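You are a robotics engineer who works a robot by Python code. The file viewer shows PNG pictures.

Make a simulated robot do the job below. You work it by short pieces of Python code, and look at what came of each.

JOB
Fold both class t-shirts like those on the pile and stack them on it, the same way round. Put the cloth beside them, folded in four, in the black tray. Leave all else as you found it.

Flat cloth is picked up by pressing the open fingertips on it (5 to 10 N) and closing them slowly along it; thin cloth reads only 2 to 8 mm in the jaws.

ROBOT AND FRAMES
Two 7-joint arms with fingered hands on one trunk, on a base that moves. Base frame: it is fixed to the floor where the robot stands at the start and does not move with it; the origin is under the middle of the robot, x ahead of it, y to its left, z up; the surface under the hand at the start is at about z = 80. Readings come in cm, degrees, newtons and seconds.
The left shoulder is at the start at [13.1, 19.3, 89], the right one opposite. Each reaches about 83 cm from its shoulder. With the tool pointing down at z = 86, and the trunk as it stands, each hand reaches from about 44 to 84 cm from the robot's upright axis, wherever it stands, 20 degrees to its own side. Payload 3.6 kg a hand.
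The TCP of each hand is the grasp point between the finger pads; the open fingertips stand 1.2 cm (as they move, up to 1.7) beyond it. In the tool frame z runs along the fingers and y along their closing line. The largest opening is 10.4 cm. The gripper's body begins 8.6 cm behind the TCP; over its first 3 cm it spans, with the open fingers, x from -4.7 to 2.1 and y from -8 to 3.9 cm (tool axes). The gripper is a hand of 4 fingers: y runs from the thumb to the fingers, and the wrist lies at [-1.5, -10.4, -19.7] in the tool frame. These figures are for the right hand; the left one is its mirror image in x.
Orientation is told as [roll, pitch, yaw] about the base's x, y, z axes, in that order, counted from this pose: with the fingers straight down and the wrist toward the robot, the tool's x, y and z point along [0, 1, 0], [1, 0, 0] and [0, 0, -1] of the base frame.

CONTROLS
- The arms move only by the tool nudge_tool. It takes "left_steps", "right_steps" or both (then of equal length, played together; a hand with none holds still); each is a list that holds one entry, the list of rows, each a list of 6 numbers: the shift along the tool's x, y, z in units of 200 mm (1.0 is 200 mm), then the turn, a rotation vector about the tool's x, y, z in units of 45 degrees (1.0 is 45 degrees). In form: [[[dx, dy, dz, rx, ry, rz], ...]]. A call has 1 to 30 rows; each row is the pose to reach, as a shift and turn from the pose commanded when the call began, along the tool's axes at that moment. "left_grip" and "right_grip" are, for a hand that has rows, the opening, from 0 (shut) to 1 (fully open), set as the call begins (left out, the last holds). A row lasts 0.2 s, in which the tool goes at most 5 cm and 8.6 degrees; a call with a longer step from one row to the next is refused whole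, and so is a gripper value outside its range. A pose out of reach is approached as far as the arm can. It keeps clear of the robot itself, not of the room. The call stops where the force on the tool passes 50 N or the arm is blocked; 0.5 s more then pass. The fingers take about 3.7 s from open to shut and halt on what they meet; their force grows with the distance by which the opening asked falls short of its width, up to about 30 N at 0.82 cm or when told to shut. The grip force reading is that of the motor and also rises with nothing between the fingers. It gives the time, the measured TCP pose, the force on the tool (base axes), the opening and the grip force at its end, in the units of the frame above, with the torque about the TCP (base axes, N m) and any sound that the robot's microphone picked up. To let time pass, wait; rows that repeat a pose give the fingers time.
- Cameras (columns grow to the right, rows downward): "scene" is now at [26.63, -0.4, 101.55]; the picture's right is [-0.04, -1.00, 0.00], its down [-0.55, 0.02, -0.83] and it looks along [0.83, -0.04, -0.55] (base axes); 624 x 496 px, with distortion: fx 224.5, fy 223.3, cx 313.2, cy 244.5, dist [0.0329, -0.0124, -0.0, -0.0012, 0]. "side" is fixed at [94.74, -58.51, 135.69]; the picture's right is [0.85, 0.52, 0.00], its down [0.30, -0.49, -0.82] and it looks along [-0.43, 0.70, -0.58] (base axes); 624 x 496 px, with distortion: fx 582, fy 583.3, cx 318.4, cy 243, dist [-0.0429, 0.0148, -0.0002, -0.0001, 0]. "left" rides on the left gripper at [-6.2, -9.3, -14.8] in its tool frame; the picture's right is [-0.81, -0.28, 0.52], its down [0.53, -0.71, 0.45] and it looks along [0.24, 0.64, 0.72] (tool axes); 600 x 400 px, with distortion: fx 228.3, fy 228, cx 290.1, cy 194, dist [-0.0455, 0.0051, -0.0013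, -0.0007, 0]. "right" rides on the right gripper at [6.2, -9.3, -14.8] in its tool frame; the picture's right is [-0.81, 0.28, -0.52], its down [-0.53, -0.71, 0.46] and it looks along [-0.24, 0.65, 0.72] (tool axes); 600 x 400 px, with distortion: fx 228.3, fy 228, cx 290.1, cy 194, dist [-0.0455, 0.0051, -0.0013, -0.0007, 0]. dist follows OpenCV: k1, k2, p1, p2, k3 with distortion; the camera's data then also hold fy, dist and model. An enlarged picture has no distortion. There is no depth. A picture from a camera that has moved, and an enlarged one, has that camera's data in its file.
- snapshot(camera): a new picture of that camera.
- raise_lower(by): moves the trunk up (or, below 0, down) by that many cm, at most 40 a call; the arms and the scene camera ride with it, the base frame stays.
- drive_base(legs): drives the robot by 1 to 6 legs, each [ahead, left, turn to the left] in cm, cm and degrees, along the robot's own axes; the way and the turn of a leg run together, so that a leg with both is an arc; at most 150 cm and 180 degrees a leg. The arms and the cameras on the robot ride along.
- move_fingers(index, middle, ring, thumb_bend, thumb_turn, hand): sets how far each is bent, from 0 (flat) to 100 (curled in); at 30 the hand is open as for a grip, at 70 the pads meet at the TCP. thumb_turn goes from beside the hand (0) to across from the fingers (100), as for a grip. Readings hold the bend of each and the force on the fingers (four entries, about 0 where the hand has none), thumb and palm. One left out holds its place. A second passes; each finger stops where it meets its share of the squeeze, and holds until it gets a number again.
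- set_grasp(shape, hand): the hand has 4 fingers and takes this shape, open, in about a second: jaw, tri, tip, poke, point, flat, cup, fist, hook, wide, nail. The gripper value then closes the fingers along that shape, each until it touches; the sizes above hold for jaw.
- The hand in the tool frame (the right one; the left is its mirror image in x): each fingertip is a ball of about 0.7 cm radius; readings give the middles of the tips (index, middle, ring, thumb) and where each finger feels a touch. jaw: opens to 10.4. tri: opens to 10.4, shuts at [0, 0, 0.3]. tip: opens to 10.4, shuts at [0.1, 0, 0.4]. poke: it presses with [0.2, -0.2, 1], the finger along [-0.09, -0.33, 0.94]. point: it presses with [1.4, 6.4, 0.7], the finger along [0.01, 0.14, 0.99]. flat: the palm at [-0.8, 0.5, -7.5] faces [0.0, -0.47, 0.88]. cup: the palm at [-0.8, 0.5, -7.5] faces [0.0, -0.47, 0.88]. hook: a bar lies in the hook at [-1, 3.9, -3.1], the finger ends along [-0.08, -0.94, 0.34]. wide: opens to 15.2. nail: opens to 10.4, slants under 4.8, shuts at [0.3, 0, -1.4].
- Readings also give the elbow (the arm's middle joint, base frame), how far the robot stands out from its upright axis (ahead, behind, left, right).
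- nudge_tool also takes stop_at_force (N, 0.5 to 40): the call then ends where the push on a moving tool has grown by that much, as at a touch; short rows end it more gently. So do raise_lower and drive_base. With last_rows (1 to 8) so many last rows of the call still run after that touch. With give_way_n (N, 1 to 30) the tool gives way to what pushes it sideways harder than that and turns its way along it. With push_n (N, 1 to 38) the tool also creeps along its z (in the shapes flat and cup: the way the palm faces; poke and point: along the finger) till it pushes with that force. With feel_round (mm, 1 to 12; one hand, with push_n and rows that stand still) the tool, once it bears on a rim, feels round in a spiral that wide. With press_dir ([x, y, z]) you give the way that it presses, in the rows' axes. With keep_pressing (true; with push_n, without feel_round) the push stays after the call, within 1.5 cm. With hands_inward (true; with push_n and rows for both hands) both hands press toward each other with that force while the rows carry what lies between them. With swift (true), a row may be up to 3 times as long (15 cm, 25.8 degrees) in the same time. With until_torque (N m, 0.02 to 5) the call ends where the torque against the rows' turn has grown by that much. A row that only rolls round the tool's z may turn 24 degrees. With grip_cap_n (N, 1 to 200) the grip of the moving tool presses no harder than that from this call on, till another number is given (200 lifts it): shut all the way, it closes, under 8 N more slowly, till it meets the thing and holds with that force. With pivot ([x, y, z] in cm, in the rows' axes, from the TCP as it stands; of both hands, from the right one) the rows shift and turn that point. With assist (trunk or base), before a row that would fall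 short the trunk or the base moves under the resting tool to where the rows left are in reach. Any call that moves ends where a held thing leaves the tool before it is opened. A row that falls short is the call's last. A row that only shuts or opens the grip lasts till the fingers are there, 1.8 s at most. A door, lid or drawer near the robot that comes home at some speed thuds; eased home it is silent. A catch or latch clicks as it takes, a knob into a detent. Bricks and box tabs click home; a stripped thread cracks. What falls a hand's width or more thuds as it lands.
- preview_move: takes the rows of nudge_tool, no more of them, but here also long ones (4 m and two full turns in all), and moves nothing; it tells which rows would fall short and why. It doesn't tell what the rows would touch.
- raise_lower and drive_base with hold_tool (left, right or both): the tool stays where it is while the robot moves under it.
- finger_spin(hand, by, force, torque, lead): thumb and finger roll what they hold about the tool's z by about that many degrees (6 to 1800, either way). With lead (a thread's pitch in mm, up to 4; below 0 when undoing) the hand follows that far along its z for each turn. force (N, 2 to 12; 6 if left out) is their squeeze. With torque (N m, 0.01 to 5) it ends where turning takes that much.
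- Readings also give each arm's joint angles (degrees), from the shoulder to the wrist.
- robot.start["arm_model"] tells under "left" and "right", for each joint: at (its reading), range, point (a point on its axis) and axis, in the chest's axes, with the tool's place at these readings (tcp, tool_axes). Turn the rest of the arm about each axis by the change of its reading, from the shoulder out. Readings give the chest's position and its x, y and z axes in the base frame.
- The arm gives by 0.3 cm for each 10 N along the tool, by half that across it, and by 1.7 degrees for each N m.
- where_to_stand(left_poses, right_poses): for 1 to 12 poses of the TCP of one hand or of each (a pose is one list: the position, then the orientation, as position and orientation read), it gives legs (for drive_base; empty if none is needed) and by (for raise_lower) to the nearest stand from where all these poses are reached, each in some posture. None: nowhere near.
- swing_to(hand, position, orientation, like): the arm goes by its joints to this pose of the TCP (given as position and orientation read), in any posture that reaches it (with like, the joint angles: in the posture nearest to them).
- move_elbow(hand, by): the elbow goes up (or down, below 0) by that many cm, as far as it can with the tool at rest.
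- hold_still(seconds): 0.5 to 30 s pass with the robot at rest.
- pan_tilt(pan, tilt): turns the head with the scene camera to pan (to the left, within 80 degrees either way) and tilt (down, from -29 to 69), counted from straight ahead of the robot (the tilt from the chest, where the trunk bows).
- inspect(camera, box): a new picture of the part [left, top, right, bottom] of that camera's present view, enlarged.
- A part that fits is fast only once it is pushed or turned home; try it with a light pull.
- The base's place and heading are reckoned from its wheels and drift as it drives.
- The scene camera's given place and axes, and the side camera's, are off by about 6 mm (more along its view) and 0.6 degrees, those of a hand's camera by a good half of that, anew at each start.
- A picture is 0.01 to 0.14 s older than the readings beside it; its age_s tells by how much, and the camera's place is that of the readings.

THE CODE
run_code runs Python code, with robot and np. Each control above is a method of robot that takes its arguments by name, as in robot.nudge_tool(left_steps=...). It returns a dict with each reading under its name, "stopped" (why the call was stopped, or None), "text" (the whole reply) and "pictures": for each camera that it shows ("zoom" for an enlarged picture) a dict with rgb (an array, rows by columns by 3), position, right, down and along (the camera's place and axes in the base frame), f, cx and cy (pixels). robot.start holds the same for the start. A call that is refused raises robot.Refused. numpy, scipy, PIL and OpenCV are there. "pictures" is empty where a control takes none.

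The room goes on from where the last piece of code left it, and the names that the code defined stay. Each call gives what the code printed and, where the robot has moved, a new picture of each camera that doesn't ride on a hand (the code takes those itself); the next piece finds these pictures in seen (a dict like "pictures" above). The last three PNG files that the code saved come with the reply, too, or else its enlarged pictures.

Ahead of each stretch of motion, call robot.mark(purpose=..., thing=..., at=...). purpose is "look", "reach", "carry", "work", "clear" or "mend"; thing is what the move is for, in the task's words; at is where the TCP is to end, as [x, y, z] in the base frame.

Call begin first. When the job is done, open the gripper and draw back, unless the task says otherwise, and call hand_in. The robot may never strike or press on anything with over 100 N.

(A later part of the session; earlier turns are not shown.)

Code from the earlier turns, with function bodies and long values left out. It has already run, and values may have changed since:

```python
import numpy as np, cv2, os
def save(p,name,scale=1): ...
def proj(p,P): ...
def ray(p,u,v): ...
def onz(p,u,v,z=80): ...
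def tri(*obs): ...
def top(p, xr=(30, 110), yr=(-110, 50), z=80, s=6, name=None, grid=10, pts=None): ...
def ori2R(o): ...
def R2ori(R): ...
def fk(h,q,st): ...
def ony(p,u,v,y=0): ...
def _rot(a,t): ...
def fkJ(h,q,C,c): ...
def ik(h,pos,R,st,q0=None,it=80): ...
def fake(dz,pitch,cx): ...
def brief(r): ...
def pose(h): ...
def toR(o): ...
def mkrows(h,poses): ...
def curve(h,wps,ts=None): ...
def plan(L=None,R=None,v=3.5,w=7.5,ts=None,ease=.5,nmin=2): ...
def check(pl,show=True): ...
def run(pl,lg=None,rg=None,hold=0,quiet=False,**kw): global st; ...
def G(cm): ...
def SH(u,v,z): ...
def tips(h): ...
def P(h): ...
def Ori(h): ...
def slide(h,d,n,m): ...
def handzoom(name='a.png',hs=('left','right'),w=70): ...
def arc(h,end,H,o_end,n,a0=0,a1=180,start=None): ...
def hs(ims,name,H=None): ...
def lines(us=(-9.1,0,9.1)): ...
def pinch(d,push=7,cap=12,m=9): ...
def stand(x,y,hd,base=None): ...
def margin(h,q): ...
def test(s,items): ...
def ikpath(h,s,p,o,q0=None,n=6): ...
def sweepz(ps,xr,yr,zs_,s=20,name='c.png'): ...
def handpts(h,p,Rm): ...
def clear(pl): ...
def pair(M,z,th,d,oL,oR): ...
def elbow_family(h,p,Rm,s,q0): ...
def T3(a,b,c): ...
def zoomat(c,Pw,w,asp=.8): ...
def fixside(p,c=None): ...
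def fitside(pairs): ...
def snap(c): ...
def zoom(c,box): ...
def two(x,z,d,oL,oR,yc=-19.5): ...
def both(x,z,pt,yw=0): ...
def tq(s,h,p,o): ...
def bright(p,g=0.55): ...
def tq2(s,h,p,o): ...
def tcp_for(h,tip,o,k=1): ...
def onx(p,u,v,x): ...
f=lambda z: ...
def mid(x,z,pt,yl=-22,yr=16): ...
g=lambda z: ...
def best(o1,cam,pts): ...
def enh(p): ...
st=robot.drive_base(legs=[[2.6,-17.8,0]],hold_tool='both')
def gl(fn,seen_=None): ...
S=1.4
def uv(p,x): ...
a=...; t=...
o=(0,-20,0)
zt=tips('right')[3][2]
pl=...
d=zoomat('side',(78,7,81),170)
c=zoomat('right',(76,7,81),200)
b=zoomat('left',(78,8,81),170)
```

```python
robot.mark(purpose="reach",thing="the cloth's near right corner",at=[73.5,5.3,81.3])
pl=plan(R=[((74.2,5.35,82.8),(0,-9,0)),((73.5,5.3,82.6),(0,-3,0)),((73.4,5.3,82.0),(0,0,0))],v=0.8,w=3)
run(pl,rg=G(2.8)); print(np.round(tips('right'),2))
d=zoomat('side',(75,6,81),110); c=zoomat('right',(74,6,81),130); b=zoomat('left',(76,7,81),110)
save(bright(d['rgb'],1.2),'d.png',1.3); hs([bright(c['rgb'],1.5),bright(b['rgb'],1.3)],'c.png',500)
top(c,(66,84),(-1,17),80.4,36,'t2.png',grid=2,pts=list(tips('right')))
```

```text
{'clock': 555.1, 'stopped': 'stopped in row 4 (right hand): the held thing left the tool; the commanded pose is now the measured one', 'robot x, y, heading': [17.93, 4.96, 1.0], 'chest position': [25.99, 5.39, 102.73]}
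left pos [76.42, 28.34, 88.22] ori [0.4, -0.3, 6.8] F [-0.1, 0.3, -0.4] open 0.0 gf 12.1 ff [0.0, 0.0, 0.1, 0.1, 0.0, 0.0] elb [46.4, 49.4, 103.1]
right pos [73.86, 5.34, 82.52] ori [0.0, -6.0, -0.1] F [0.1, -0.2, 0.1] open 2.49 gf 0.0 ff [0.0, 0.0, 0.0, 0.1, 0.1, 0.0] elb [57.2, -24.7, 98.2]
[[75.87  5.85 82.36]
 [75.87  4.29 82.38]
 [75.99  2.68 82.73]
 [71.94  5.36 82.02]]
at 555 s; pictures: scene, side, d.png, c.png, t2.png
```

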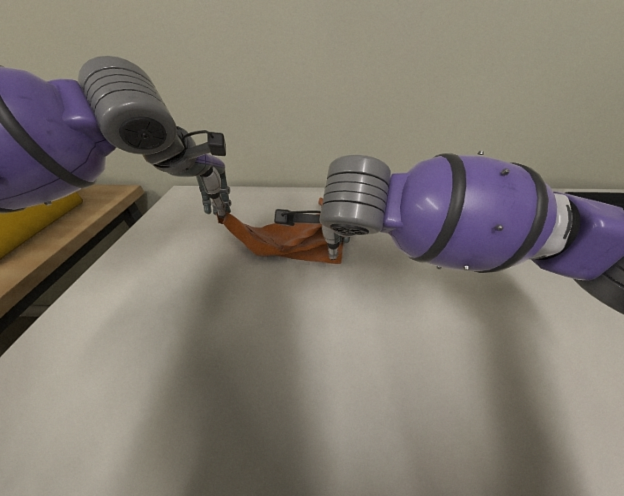

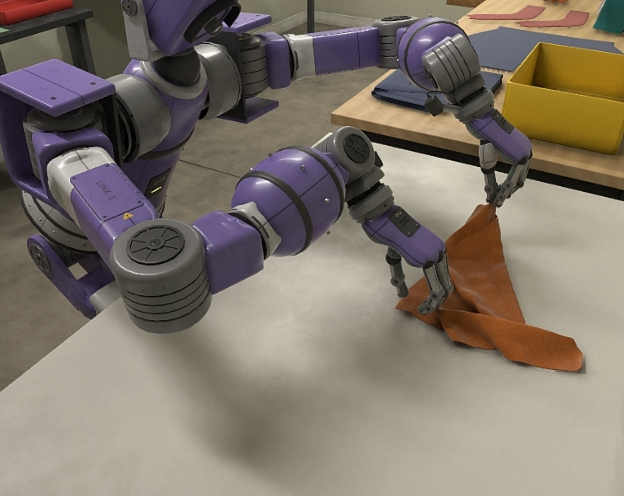

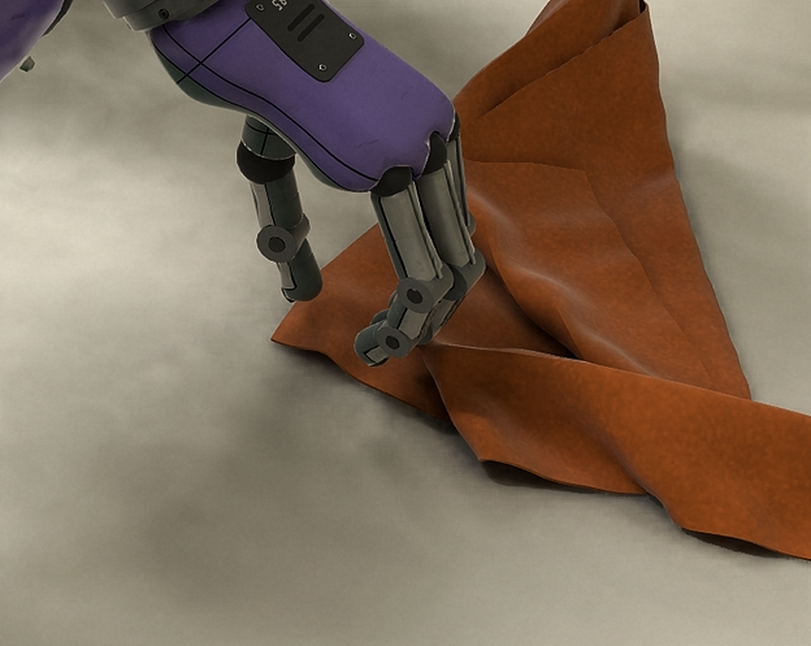

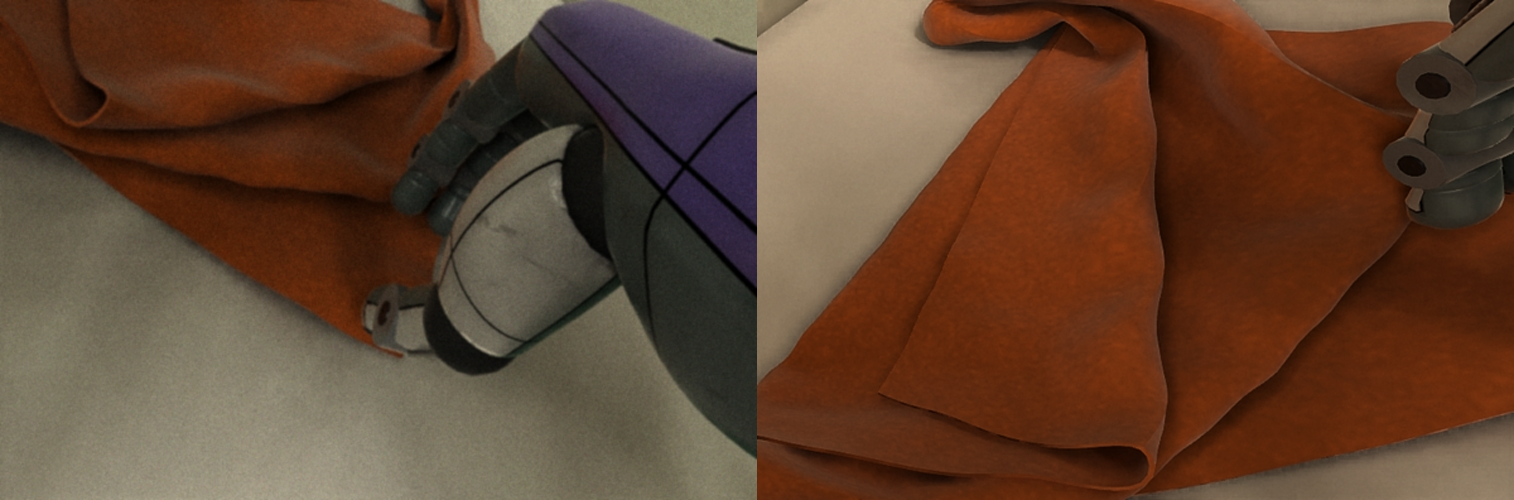

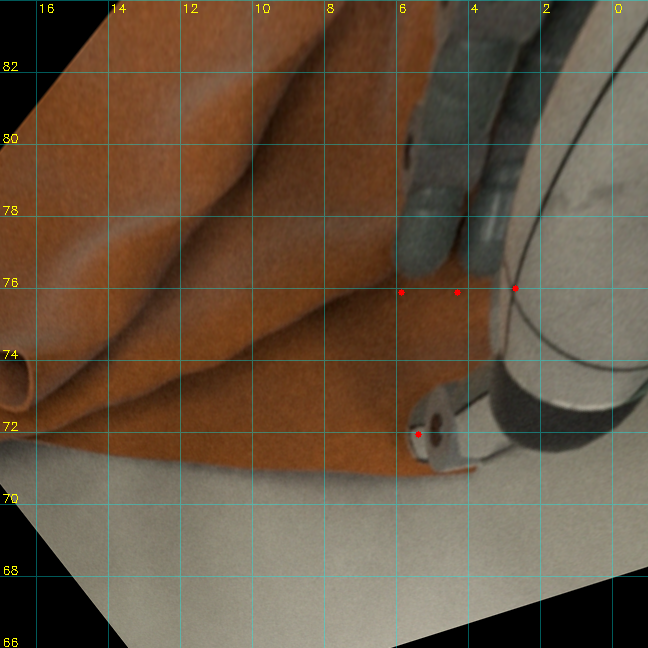

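```python
pl=plan(R=[((73.65,5.25,81.8),(0,0,0))],v=0.8,w=3)
run(pl,rg=G(2.85),quiet=True); print(np.round(tips('right'),2),st['stopped'])
pinch({'right':0.0},push=7,cap=12,m=9)
d=zoomat('side',(75,6,81),110); c=zoomat('right',(74,6,81),130); b=zoomat('left',(76,7,81),110)
save(bright(d['rgb'],1.2),'d.png',1.3); hs([bright(c['rgb'],1.5),bright(b['rgb'],1.3)],'c.png',500)
```

```text
[[75.8   5.91 81.4 ]
 [75.83  4.23 81.46]
 [75.91  2.55 81.9 ]
 [71.44  5.22 81.53]] None
right down [73.69  5.27 81.26] [-0.7, -0.2, 7.9] [[75.7, 5.9, 81.0], [75.8, 4.2, 80.9], [75.9, 2.6, 81.4], [71.5, 5.2, 81.0]]
{'clock': 563.9, 'stopped': None, 'robot x, y, heading': [17.93, 4.96, 1.0], 'chest position': [25.93, 5.37, 102.74]}
left pos [76.37, 28.32, 88.26] ori [0.4, -0.3, 6.8] F [-0.2, 0.1, 0.1] open 0.0 gf 11.7 ff [0.0, 0.0, 0.0, 0.0, 0.1, 0.0] elb [46.4, 49.4, 103.1]
right pos [73.69, 5.32, 81.37] ori [0.0, -0.2, -0.1] F [-0.8, -0.6, 7.7] open 0.0 gf 11.6 ff [0.0, 0.0, 0.1, 0.1, 0.0, 0.0] elb [57.3, -24.3, 98.0]
right [[0.54, 0.39, 0.36], [-1.09, 0.45, 0.41], [-2.7, 0.01, 0.0], [-0.01, -0.95, 0.38]]
at 564 s; pictures: scene, side, d.png, c.png
```

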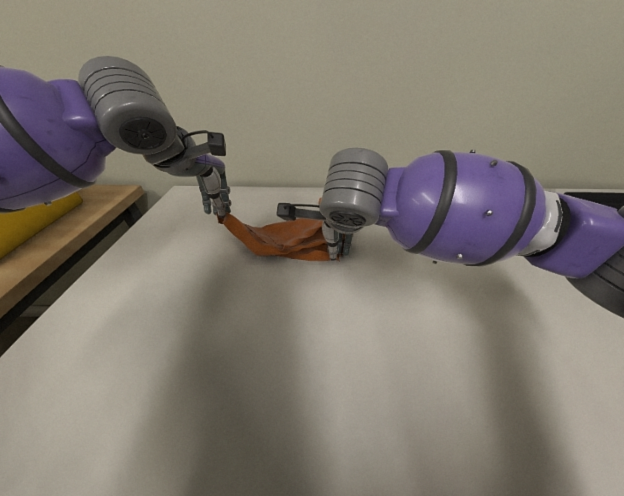

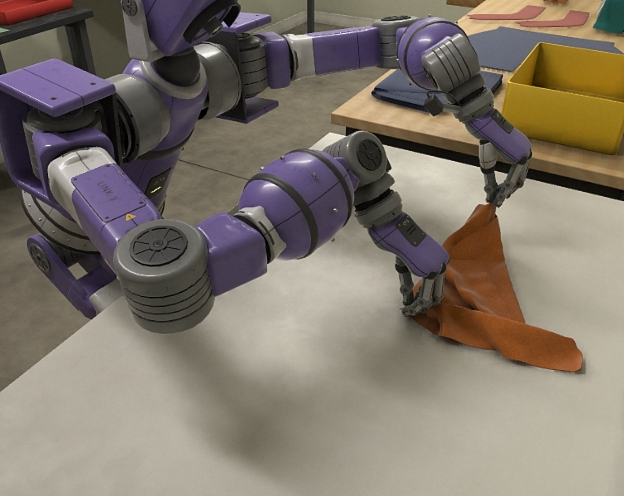

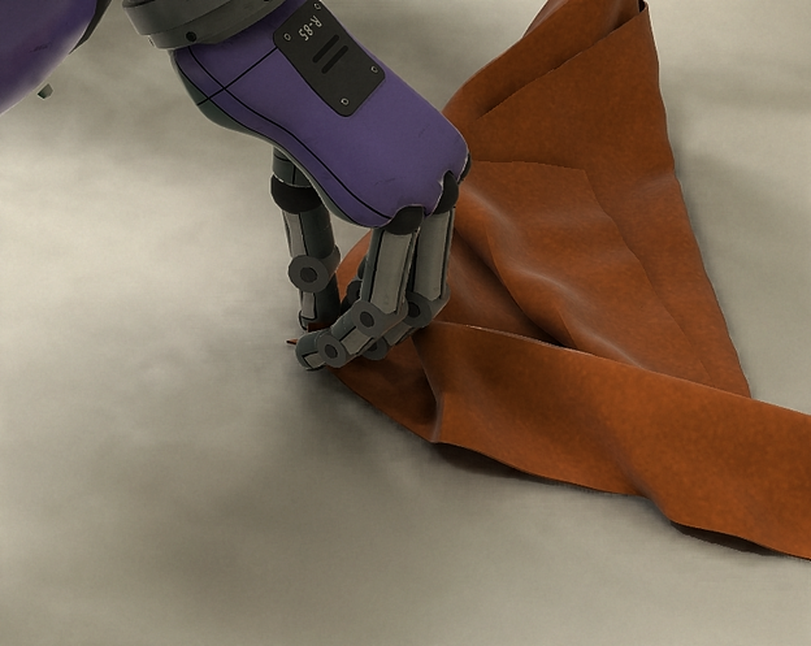

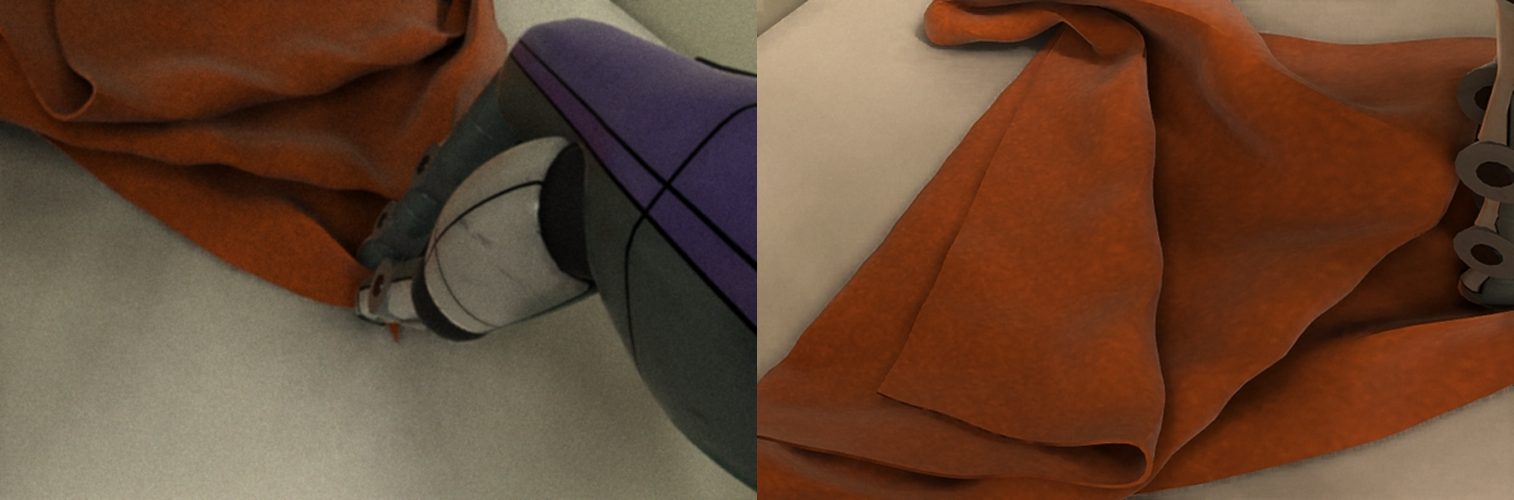

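```python
robot.mark(purpose="work",thing="the cloth: lift it by two corners",at=[70,18.3,112])
pl=plan(L=[((75,28,89.5),(0,0,5)),((72,23.5,99),(0,0,3)),((70,18.3,112),(0,0,1))],
        R=[((73.2,4.3,86),(0,0,0)),((72,-1.5,99),(0,0,1)),((70.4,-7.0,112),(0,0,1))],v=3.0)
t=check(pl); clear(pl)
if t.startswith('every'):
    run(pl,hold=3)
    a=zoomat('scene',(70,6,96),300); d=zoomat('side',(70,6,96),400); b=snap('left'); c=snap('right')
    save(bright(a['rgb'],1.3),'a.png',1.3); save(bright(d['rgb'],1.2),'d.png',1.3); hs([bright(b['rgb'],1.2),bright(c['rgb'],1.2)],'b.png',500)
```

```text
left 14 rows; ik err 0.05 elbow min z 103.4 q [ 156.   36.  -71.   96.   85. -105.   58.]
right 14 rows; ik err 0.05 elbow min z 98.7 q [ 149.   36.  -60.   97. -100.  112. -124.]
every row is in reach
left fingertips at the last pose, as now bent (base frame): [[70.6, 17.5, 111.5], [70.1, 19.4, 111.5], [70.0, 21.0, 112.0], [69.5, 18.2, 111.6]]
right fingertips at the last pose, as now bent (base frame): [[70.8, -6.6, 111.2], [71.0, -8.2, 111.1], [70.5, -9.8, 111.6], [69.6, -7.2, 111.2]]
arm-arm clearance 6.2 (4, 6, 6)
{'clock': 567.8, 'stopped': None, 'robot x, y, heading': [17.93, 4.96, 1.0], 'chest position': [25.99, 5.38, 102.74]}
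left pos [70.02, 18.31, 111.97] ori [-0.2, 0.1, 0.9] F [0.0, 0.3, -0.5] open 0.0 gf 11.6 ff [0.0, 0.0, 0.0, 0.0, 0.0, 0.1] elb [49.8, 41.4, 115.3]
right pos [70.46, -7.1, 111.67] ori [0.0, 0.2, 0.9] F [-0.2, 0.1, 0.1] open 0.0 gf 11.9 ff [0.0, 0.1, 0.0, 0.0, 0.1, 0.0] elb [51.3, -30.4, 114.3]
at 568 s; pictures: scene, side, a.png, d.png, b.png
```

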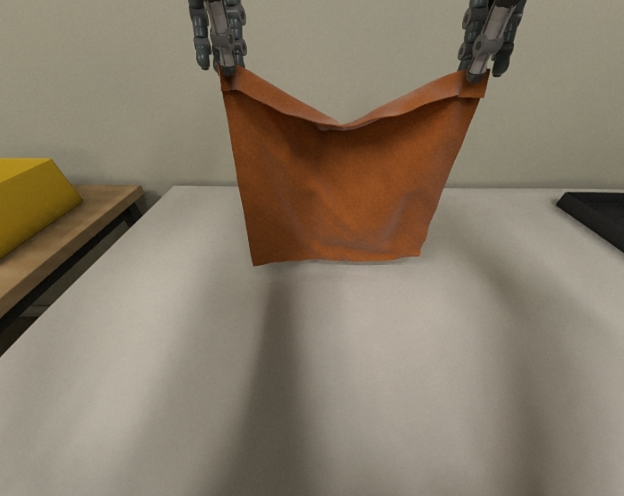

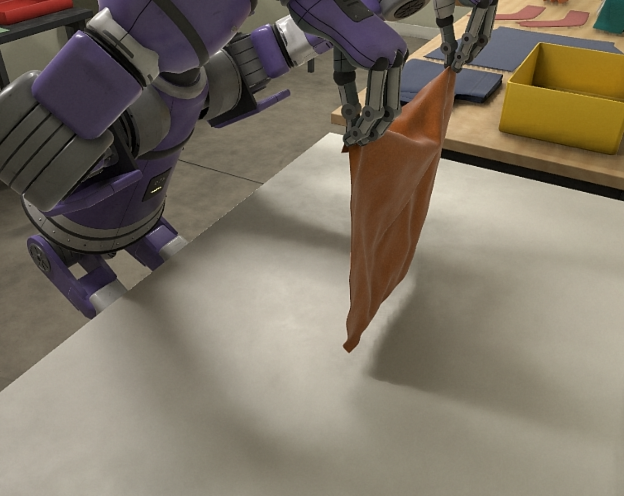

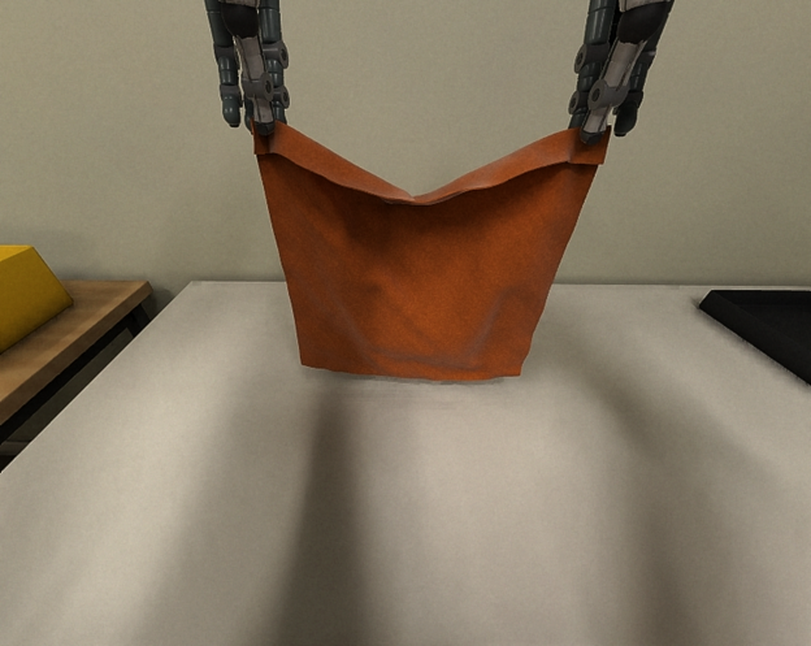

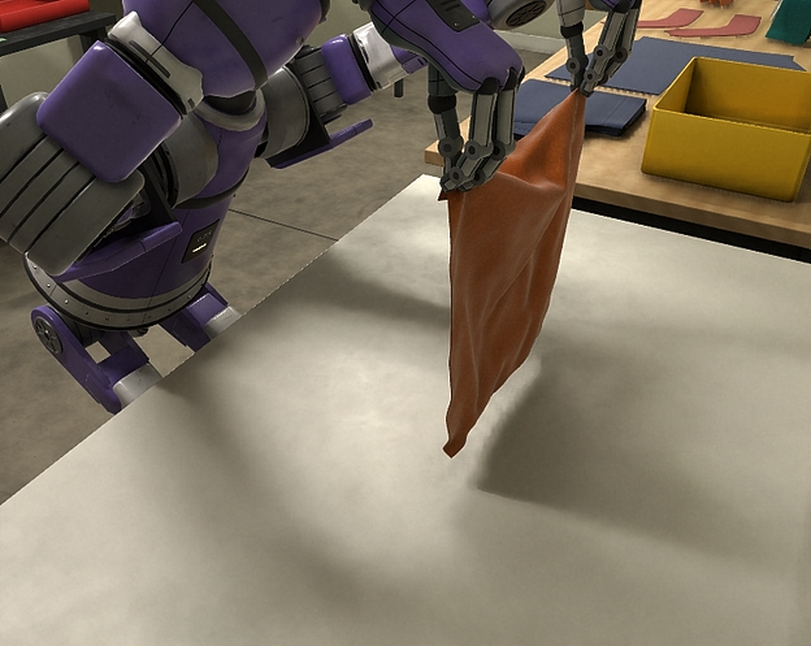

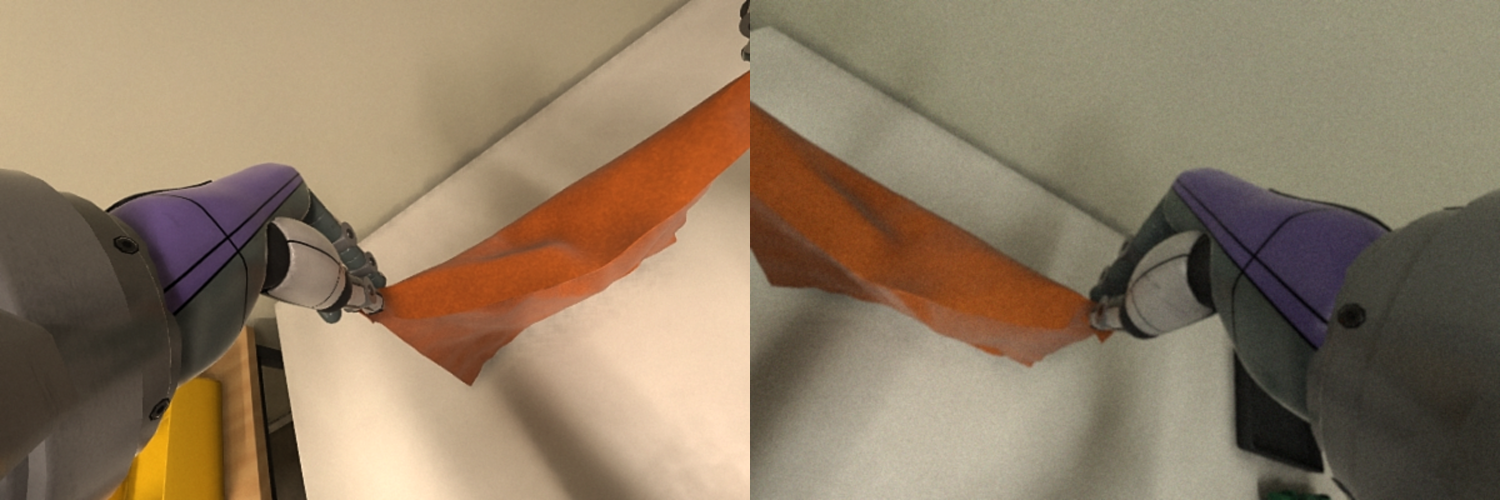

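```python
a=zoomat('scene',(70,6,96),300); d=zoomat('side',(70,4,94),300); b=zoomat('left',(70,12,90),260); c=zoomat('right',(70,0,90),260)
save(bright(a['rgb'],1.3),'a.png',1.5); save(bright(d['rgb'],1.2),'d.png',1.5); hs([bright(b['rgb'],1.2),bright(c['rgb'],1.3)],'b.png',400)
print(b['rgb'].shape,c['rgb'].shape,a['rgb'].shape)
```

```text
(396, 600, 3) (396, 600, 3) (497, 624, 3)
at 571 s; pictures: a.png, d.png, b.png
```

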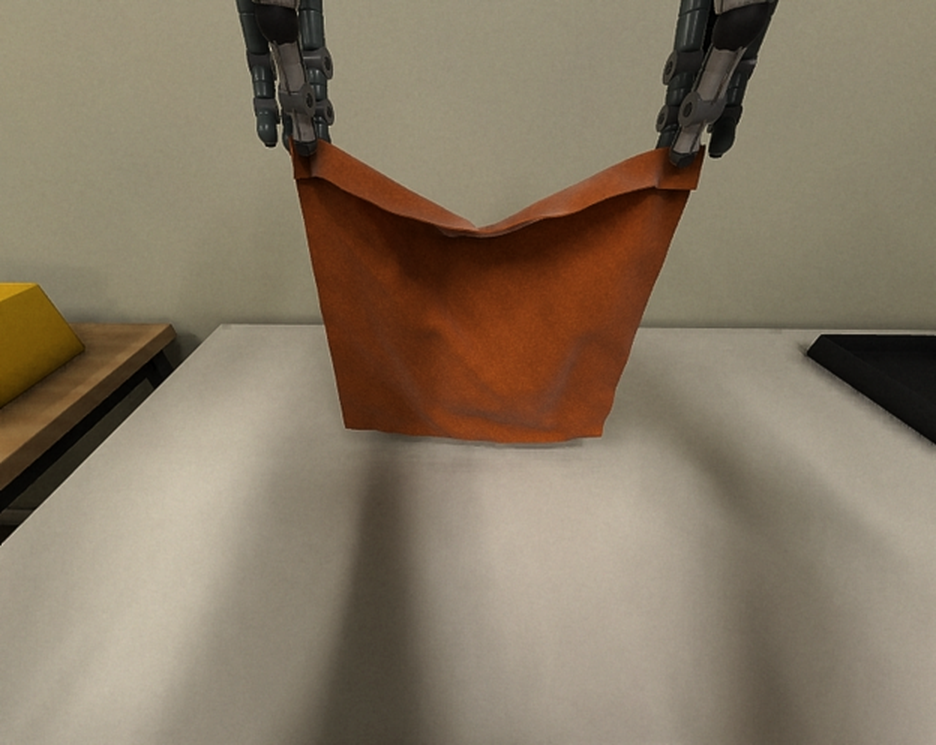

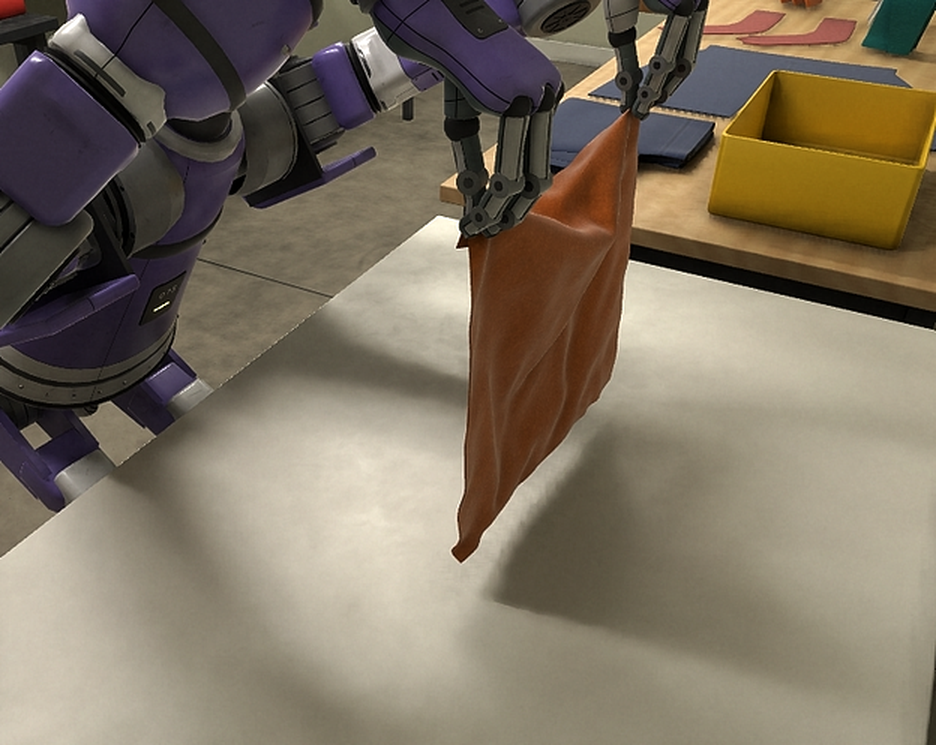

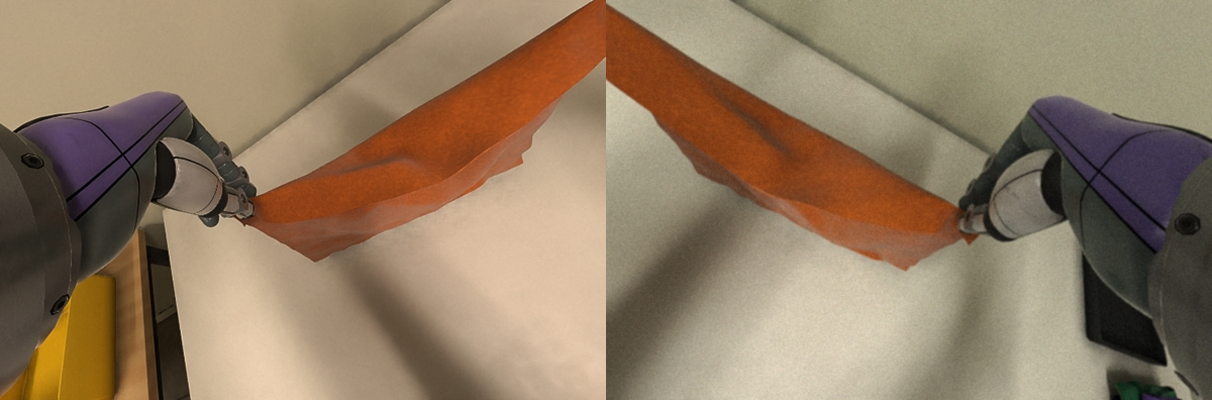

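```python
S=1.5; k4=400/396
print('A',tri(uv(a,(601,436)),uv(d,(461,562))),tri(uv(a,(601,436)),(c,(906-606)/k4,270/k4)))
print('B',tri(uv(a,(345,428)),(b,316/k4,262/k4)))
print('D',tri(uv(a,(696,189)),uv(d,(456,248))))
print('C',tri(uv(a,(294,178)),(b,245/k4,226/k4)))
print('V',tri(uv(a,(477,228)),uv(d,(612,234))))
for x in [(345,428),(400,433),(470,439),(540,442),(601,436),(477,228),(460,236)]: print(x,np.round(onx(a,x[0]/S,x[1]/S,69.5),1))
```

```text
A (array([ 70.44, -10.77,  83.63]), [0.17, 0.17]) (array([ 70.34, -10.56,  83.88]), [0.02, 0.02])
B (array([70.55, 20.48, 82.27]), [0.07, 0.07])
D (array([ 67.82,  -8.26, 108.83]), [0.15, 0.15])
C (array([ 69.56,  19.5 , 108.97]), [0.07, 0.07])
V (array([ 73.14,   5.77, 105.2 ]), [0.18, 0.18])
(345, 428) [69.5 20.1 83.3]
(400, 433) [69.5 13.3 83.1]
(470, 439) [69.5  4.7 82.8]
(540, 442) [69.5 -3.5 83.1]
(601, 436) [ 69.5 -10.1  84.7]
(477, 228) [ 69.5   5.7 105.9]
(460, 236) [ 69.5   7.  105.3]
at 571 s; pictures: none, as the robot has not moved
```

```python
robot.mark(purpose="work",thing="the cloth: lay its lower half flat",at=[90,19.3,91.5])
W=[(68.3,109.8,27.2,0),(70.3,107.3,27.7,0),(77,103,27.8,-2),(84.5,97,27.8,-6),(90.3,91.5,27.8,-10)]
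pl=plan(L=[((x,5.5+w/2,z),(0,p,0)) for x,z,w,p in W],R=[((x,5.5-w/2,z),(0,p,0)) for x,z,w,p in W],v=2.4)
t=check(pl); clear(pl)
if t.startswith('every'):
    run(pl,hold=1)
    a=zoomat('scene',(80,6,84),220); d=zoomat('side',(80,5,84),320); b=snap('left'); c=snap('right')
    save(bright(a['rgb'],1.3),'a.png',1.4); hs([bright(b['rgb'],1.2),bright(c['rgb'],1.2)],'b.png',500)
    top(a,(62,95),(-16,27),80.3,20,'t.png',grid=5)
```

```text
left 17 rows; ik err 0.04 elbow min z 103.8 q [131.  32. -82.  79.  57. -68.  50.]
right 17 rows; ik err 0.04 elbow min z 103.1 q [ 129.   35.  -79.   81. -125.   70. -130.]
every row is in reach
left fingertips at the last pose, as now bent (base frame): [[91.0, 18.7, 91.1], [90.5, 20.6, 91.1], [90.3, 22.2, 91.5], [89.9, 19.4, 91.1]]
right fingertips at the last pose, as now bent (base frame): [[90.7, -7.8, 91.1], [90.9, -9.4, 91.0], [90.3, -11.0, 91.4], [89.5, -8.4, 90.9]]
arm-arm clearance 9.1 (0, 6, 6)
{'clock': 575.4, 'stopped': None, 'robot x, y, heading': [17.93, 4.96, 1.0], 'chest position': [25.97, 5.37, 102.76]}
left pos [90.38, 19.46, 91.56] ori [0.3, -10.2, -0.2] F [0.2, -0.2, 0.2] open 0.0 gf 12.3 ff [0.0, 0.1, 0.0, 0.1, 0.1, 0.0] elb [54.8, 39.2, 104.0]
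right pos [90.29, -8.36, 91.44] ori [0.2, -9.9, 0.2] F [0.1, 0.0, 0.4] open 0.0 gf 12.3 ff [0.1, 0.1, 0.0, 0.0, 0.0, 0.0] elb [55.5, -28.8, 103.2]
at 575 s; pictures: scene, side, a.png, b.png, t.png
```

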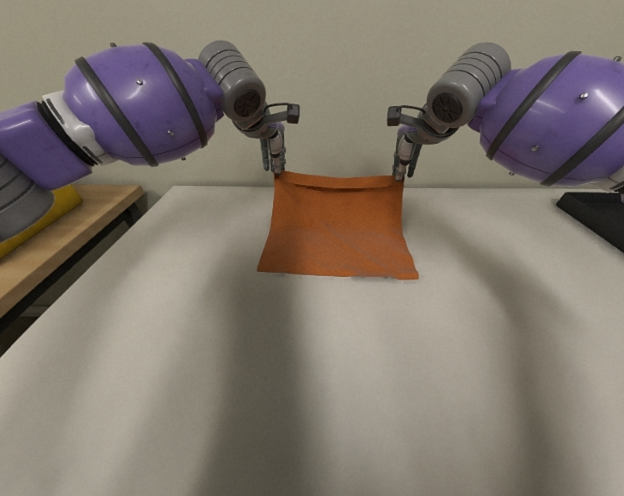

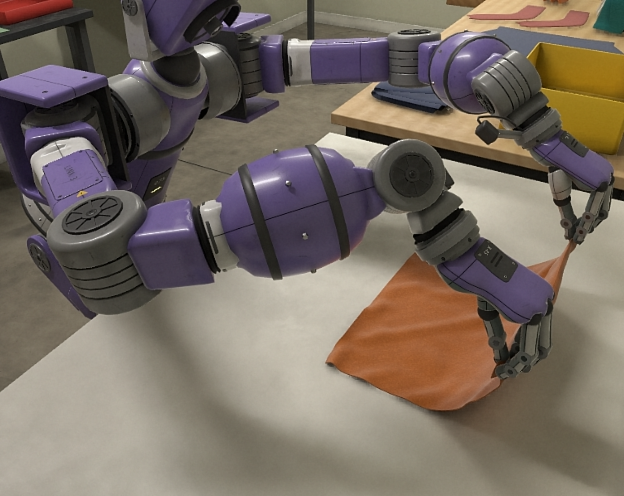

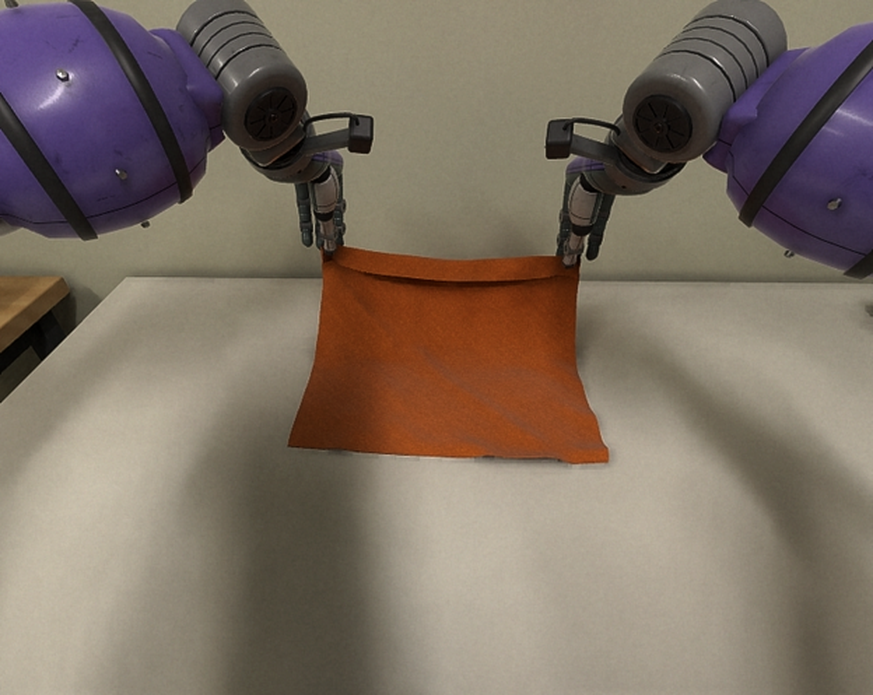

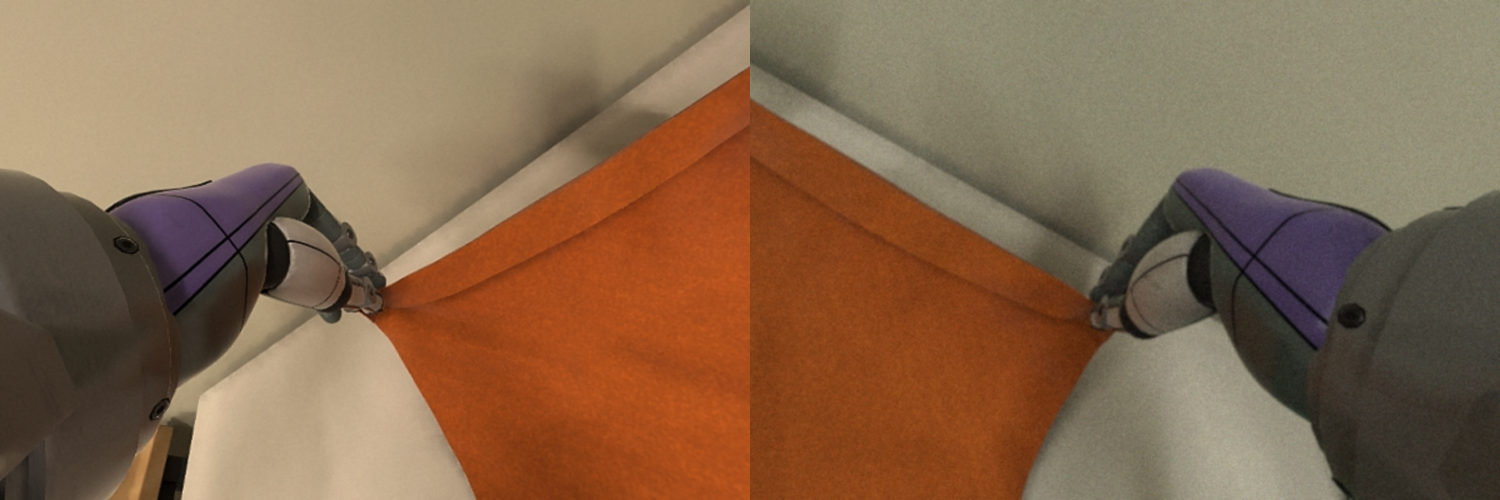

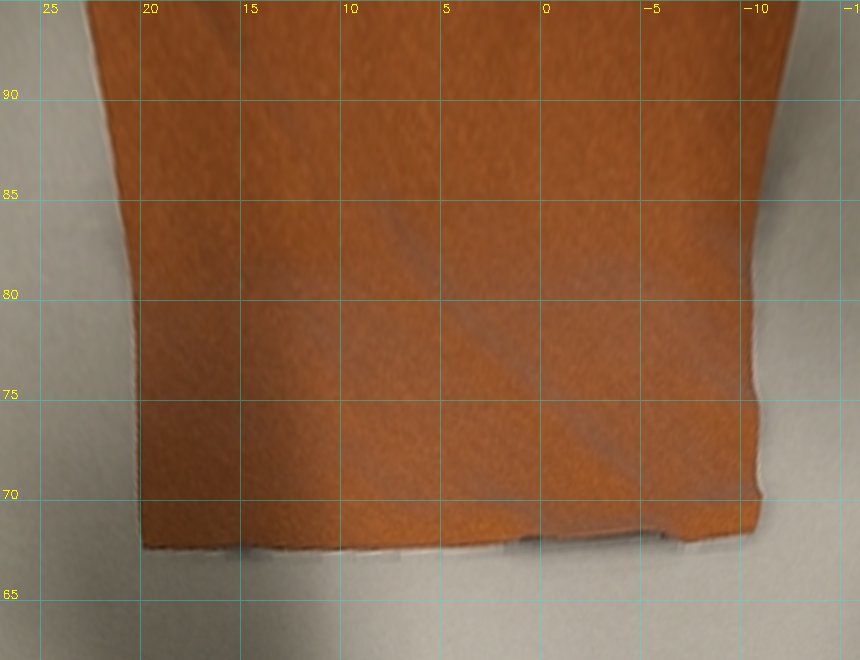

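```python
robot.mark(purpose="work",thing="the cloth: first fold",at=[72.3,18.9,82])
W=[(85,92.2,-5),(78.5,91,2),(73.3,88,8),(70.8,85.0,12)]
pl=plan(L=[((x+0.2,5.1+13.9,z),(0,p,0)) for x,z,p in W],R=[((x-0.1,5.1-13.9,z),(0,p,0)) for x,z,p in W],v=2.4)
t=check(pl); clear(pl)
if t.startswith('every'):
    run(pl,hold=1)
    a=zoomat('scene',(72,5,82),230); d=zoomat('side',(76,2,82),260); b=zoomat('left',(70,12,81),300); c=zoomat('right',(70,-2,81),300)
    save(bright(a['rgb'],1.3),'a.png',1.5); hs([bright(b['rgb'],1.2),bright(c['rgb'],1.3)],'b.png',500); save(bright(d['rgb'],1.2),'d.png',1.4)
```

```text
left 12 rows; ik err 0.04 elbow min z 102.7 q [129.  46. -83. 112.  72. -87.  65.]
right 12 rows; ik err 0.04 elbow min z 101.8 q [ 126.   50.  -80.  115. -109.   89. -115.]
every row is in reach
left fingertips at the last pose, as now bent (base frame): [[71.4, 18.1, 84.4], [70.9, 20.0, 84.5], [70.8, 21.6, 85.0], [70.4, 18.8, 84.7]]
right fingertips at the last pose, as now bent (base frame): [[71.0, -8.3, 84.5], [71.1, -9.9, 84.4], [70.7, -11.5, 85.0], [69.8, -8.9, 84.8]]
arm-arm clearance 10.6 (3, 6, 6)
{'clock': 578.2, 'stopped': None, 'robot x, y, heading': [17.93, 4.96, 1.0], 'chest position': [25.97, 5.37, 102.84]}
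left pos [70.91, 18.92, 84.97] ori [-0.1, 11.9, 0.3] F [0.4, 0.5, -0.2] open 0.0 gf 12.3 ff [0.0, 0.0, 0.0, 0.0, 0.1, 0.1] elb [50.7, 45.4, 102.4]
right pos [70.71, -8.78, 84.91] ori [-0.2, 11.9, 0.0] F [0.3, 0.2, 0.2] open 0.0 gf 12.5 ff [0.0, 0.0, 0.0, 0.1, 0.0, 0.1] elb [50.9, -35.2, 101.6]
at 578 s; pictures: scene, side, a.png, b.png, d.png
```

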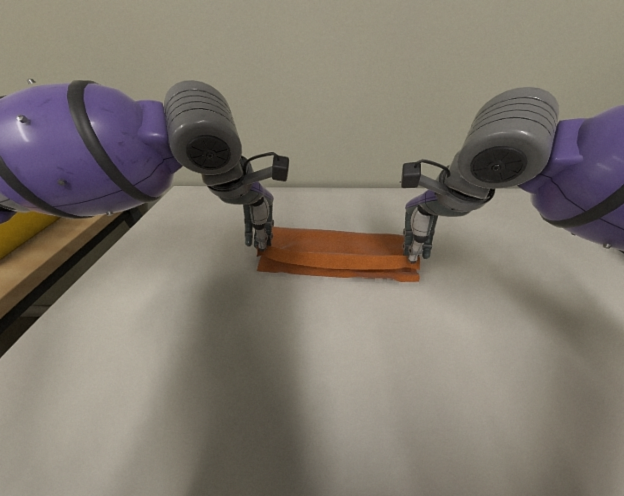

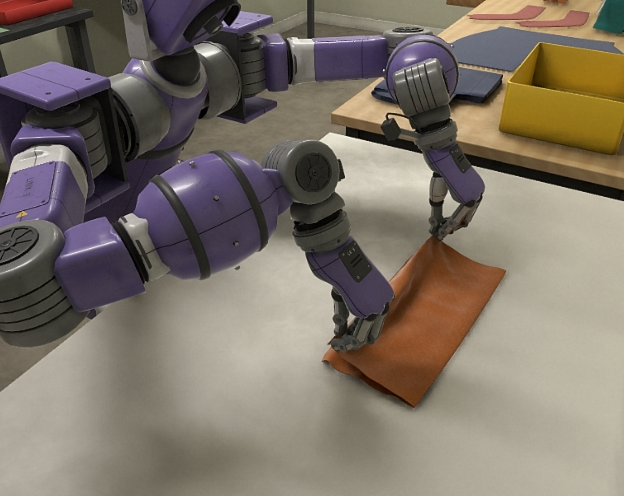

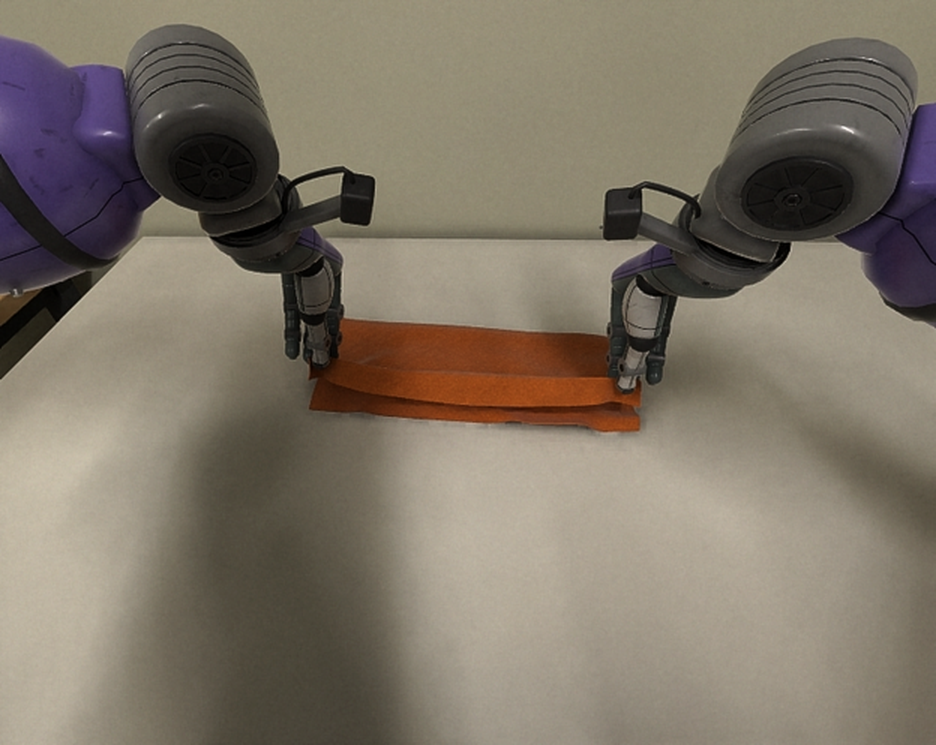

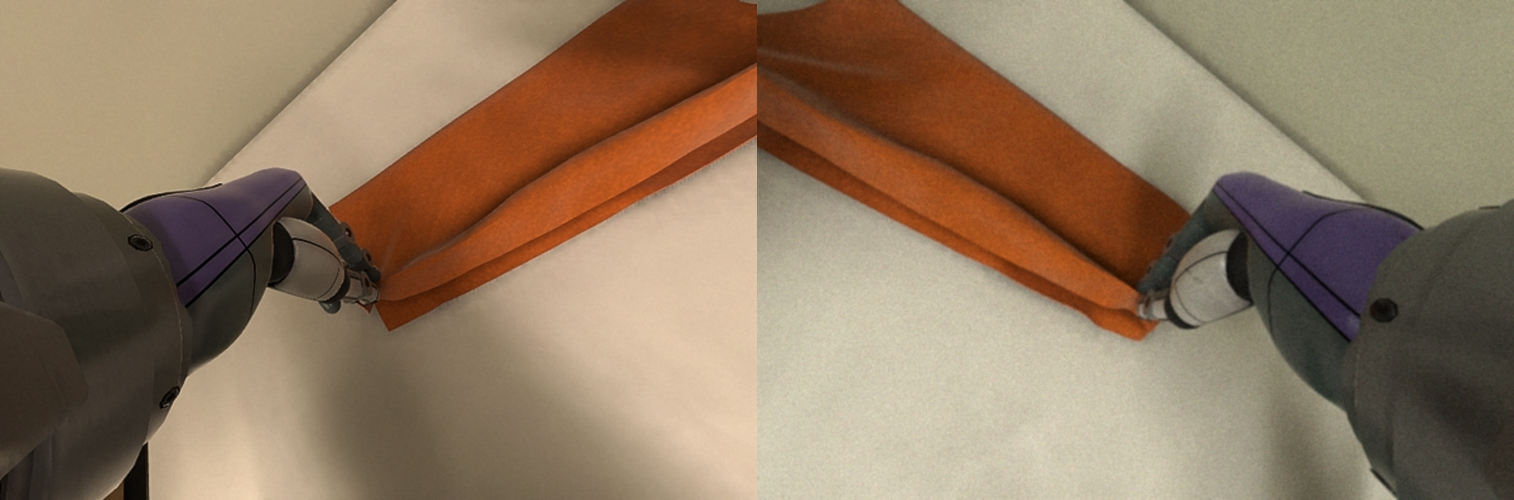

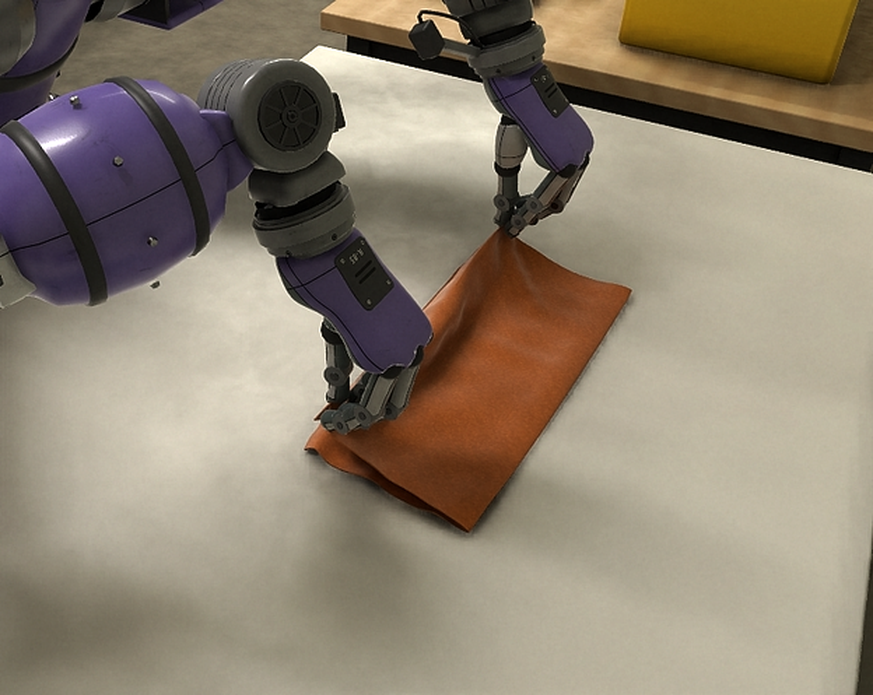

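```python
k5=500/396
print('B',np.round(onz(b,388/k5,331/k5,80.2),1),' A',np.round(onz(c,(1141-757)/k5,340/k5,80.3),1))
print('C',tri(uv(a,(309,378)),(b,370/k5,313/k5)))
S=1.5
print('D',tri((a,641/1.5,405/1.5),(d,314/1.4,419/1.4)))
for x in [(469,532),(545,432),(630,292),(305,451)]: print(np.round(onz(d,x[0]/1.4,x[1]/1.4,80.6),1))
top(b,(62,88),(-3,24),80.3,24,'t.png',grid=2); top(c,(62,88),(-14,13),80.3,24,'t2.png',grid=2)
```

```text
B [68.2 20.1 80.2]  A [ 68.  -11.   80.3]
C (array([69.69, 20.02, 82.44]), [0.03, 0.03])
D (array([ 67.93, -10.36,  83.27]), [0.35, 0.35])
[ 80.5 -11.9  80.6]
[81.5 -0.5 80.6]
[81.7 19.3 80.6]
[ 67.5 -11.5  80.6]
at 578 s; pictures: t.png, t2.png
```

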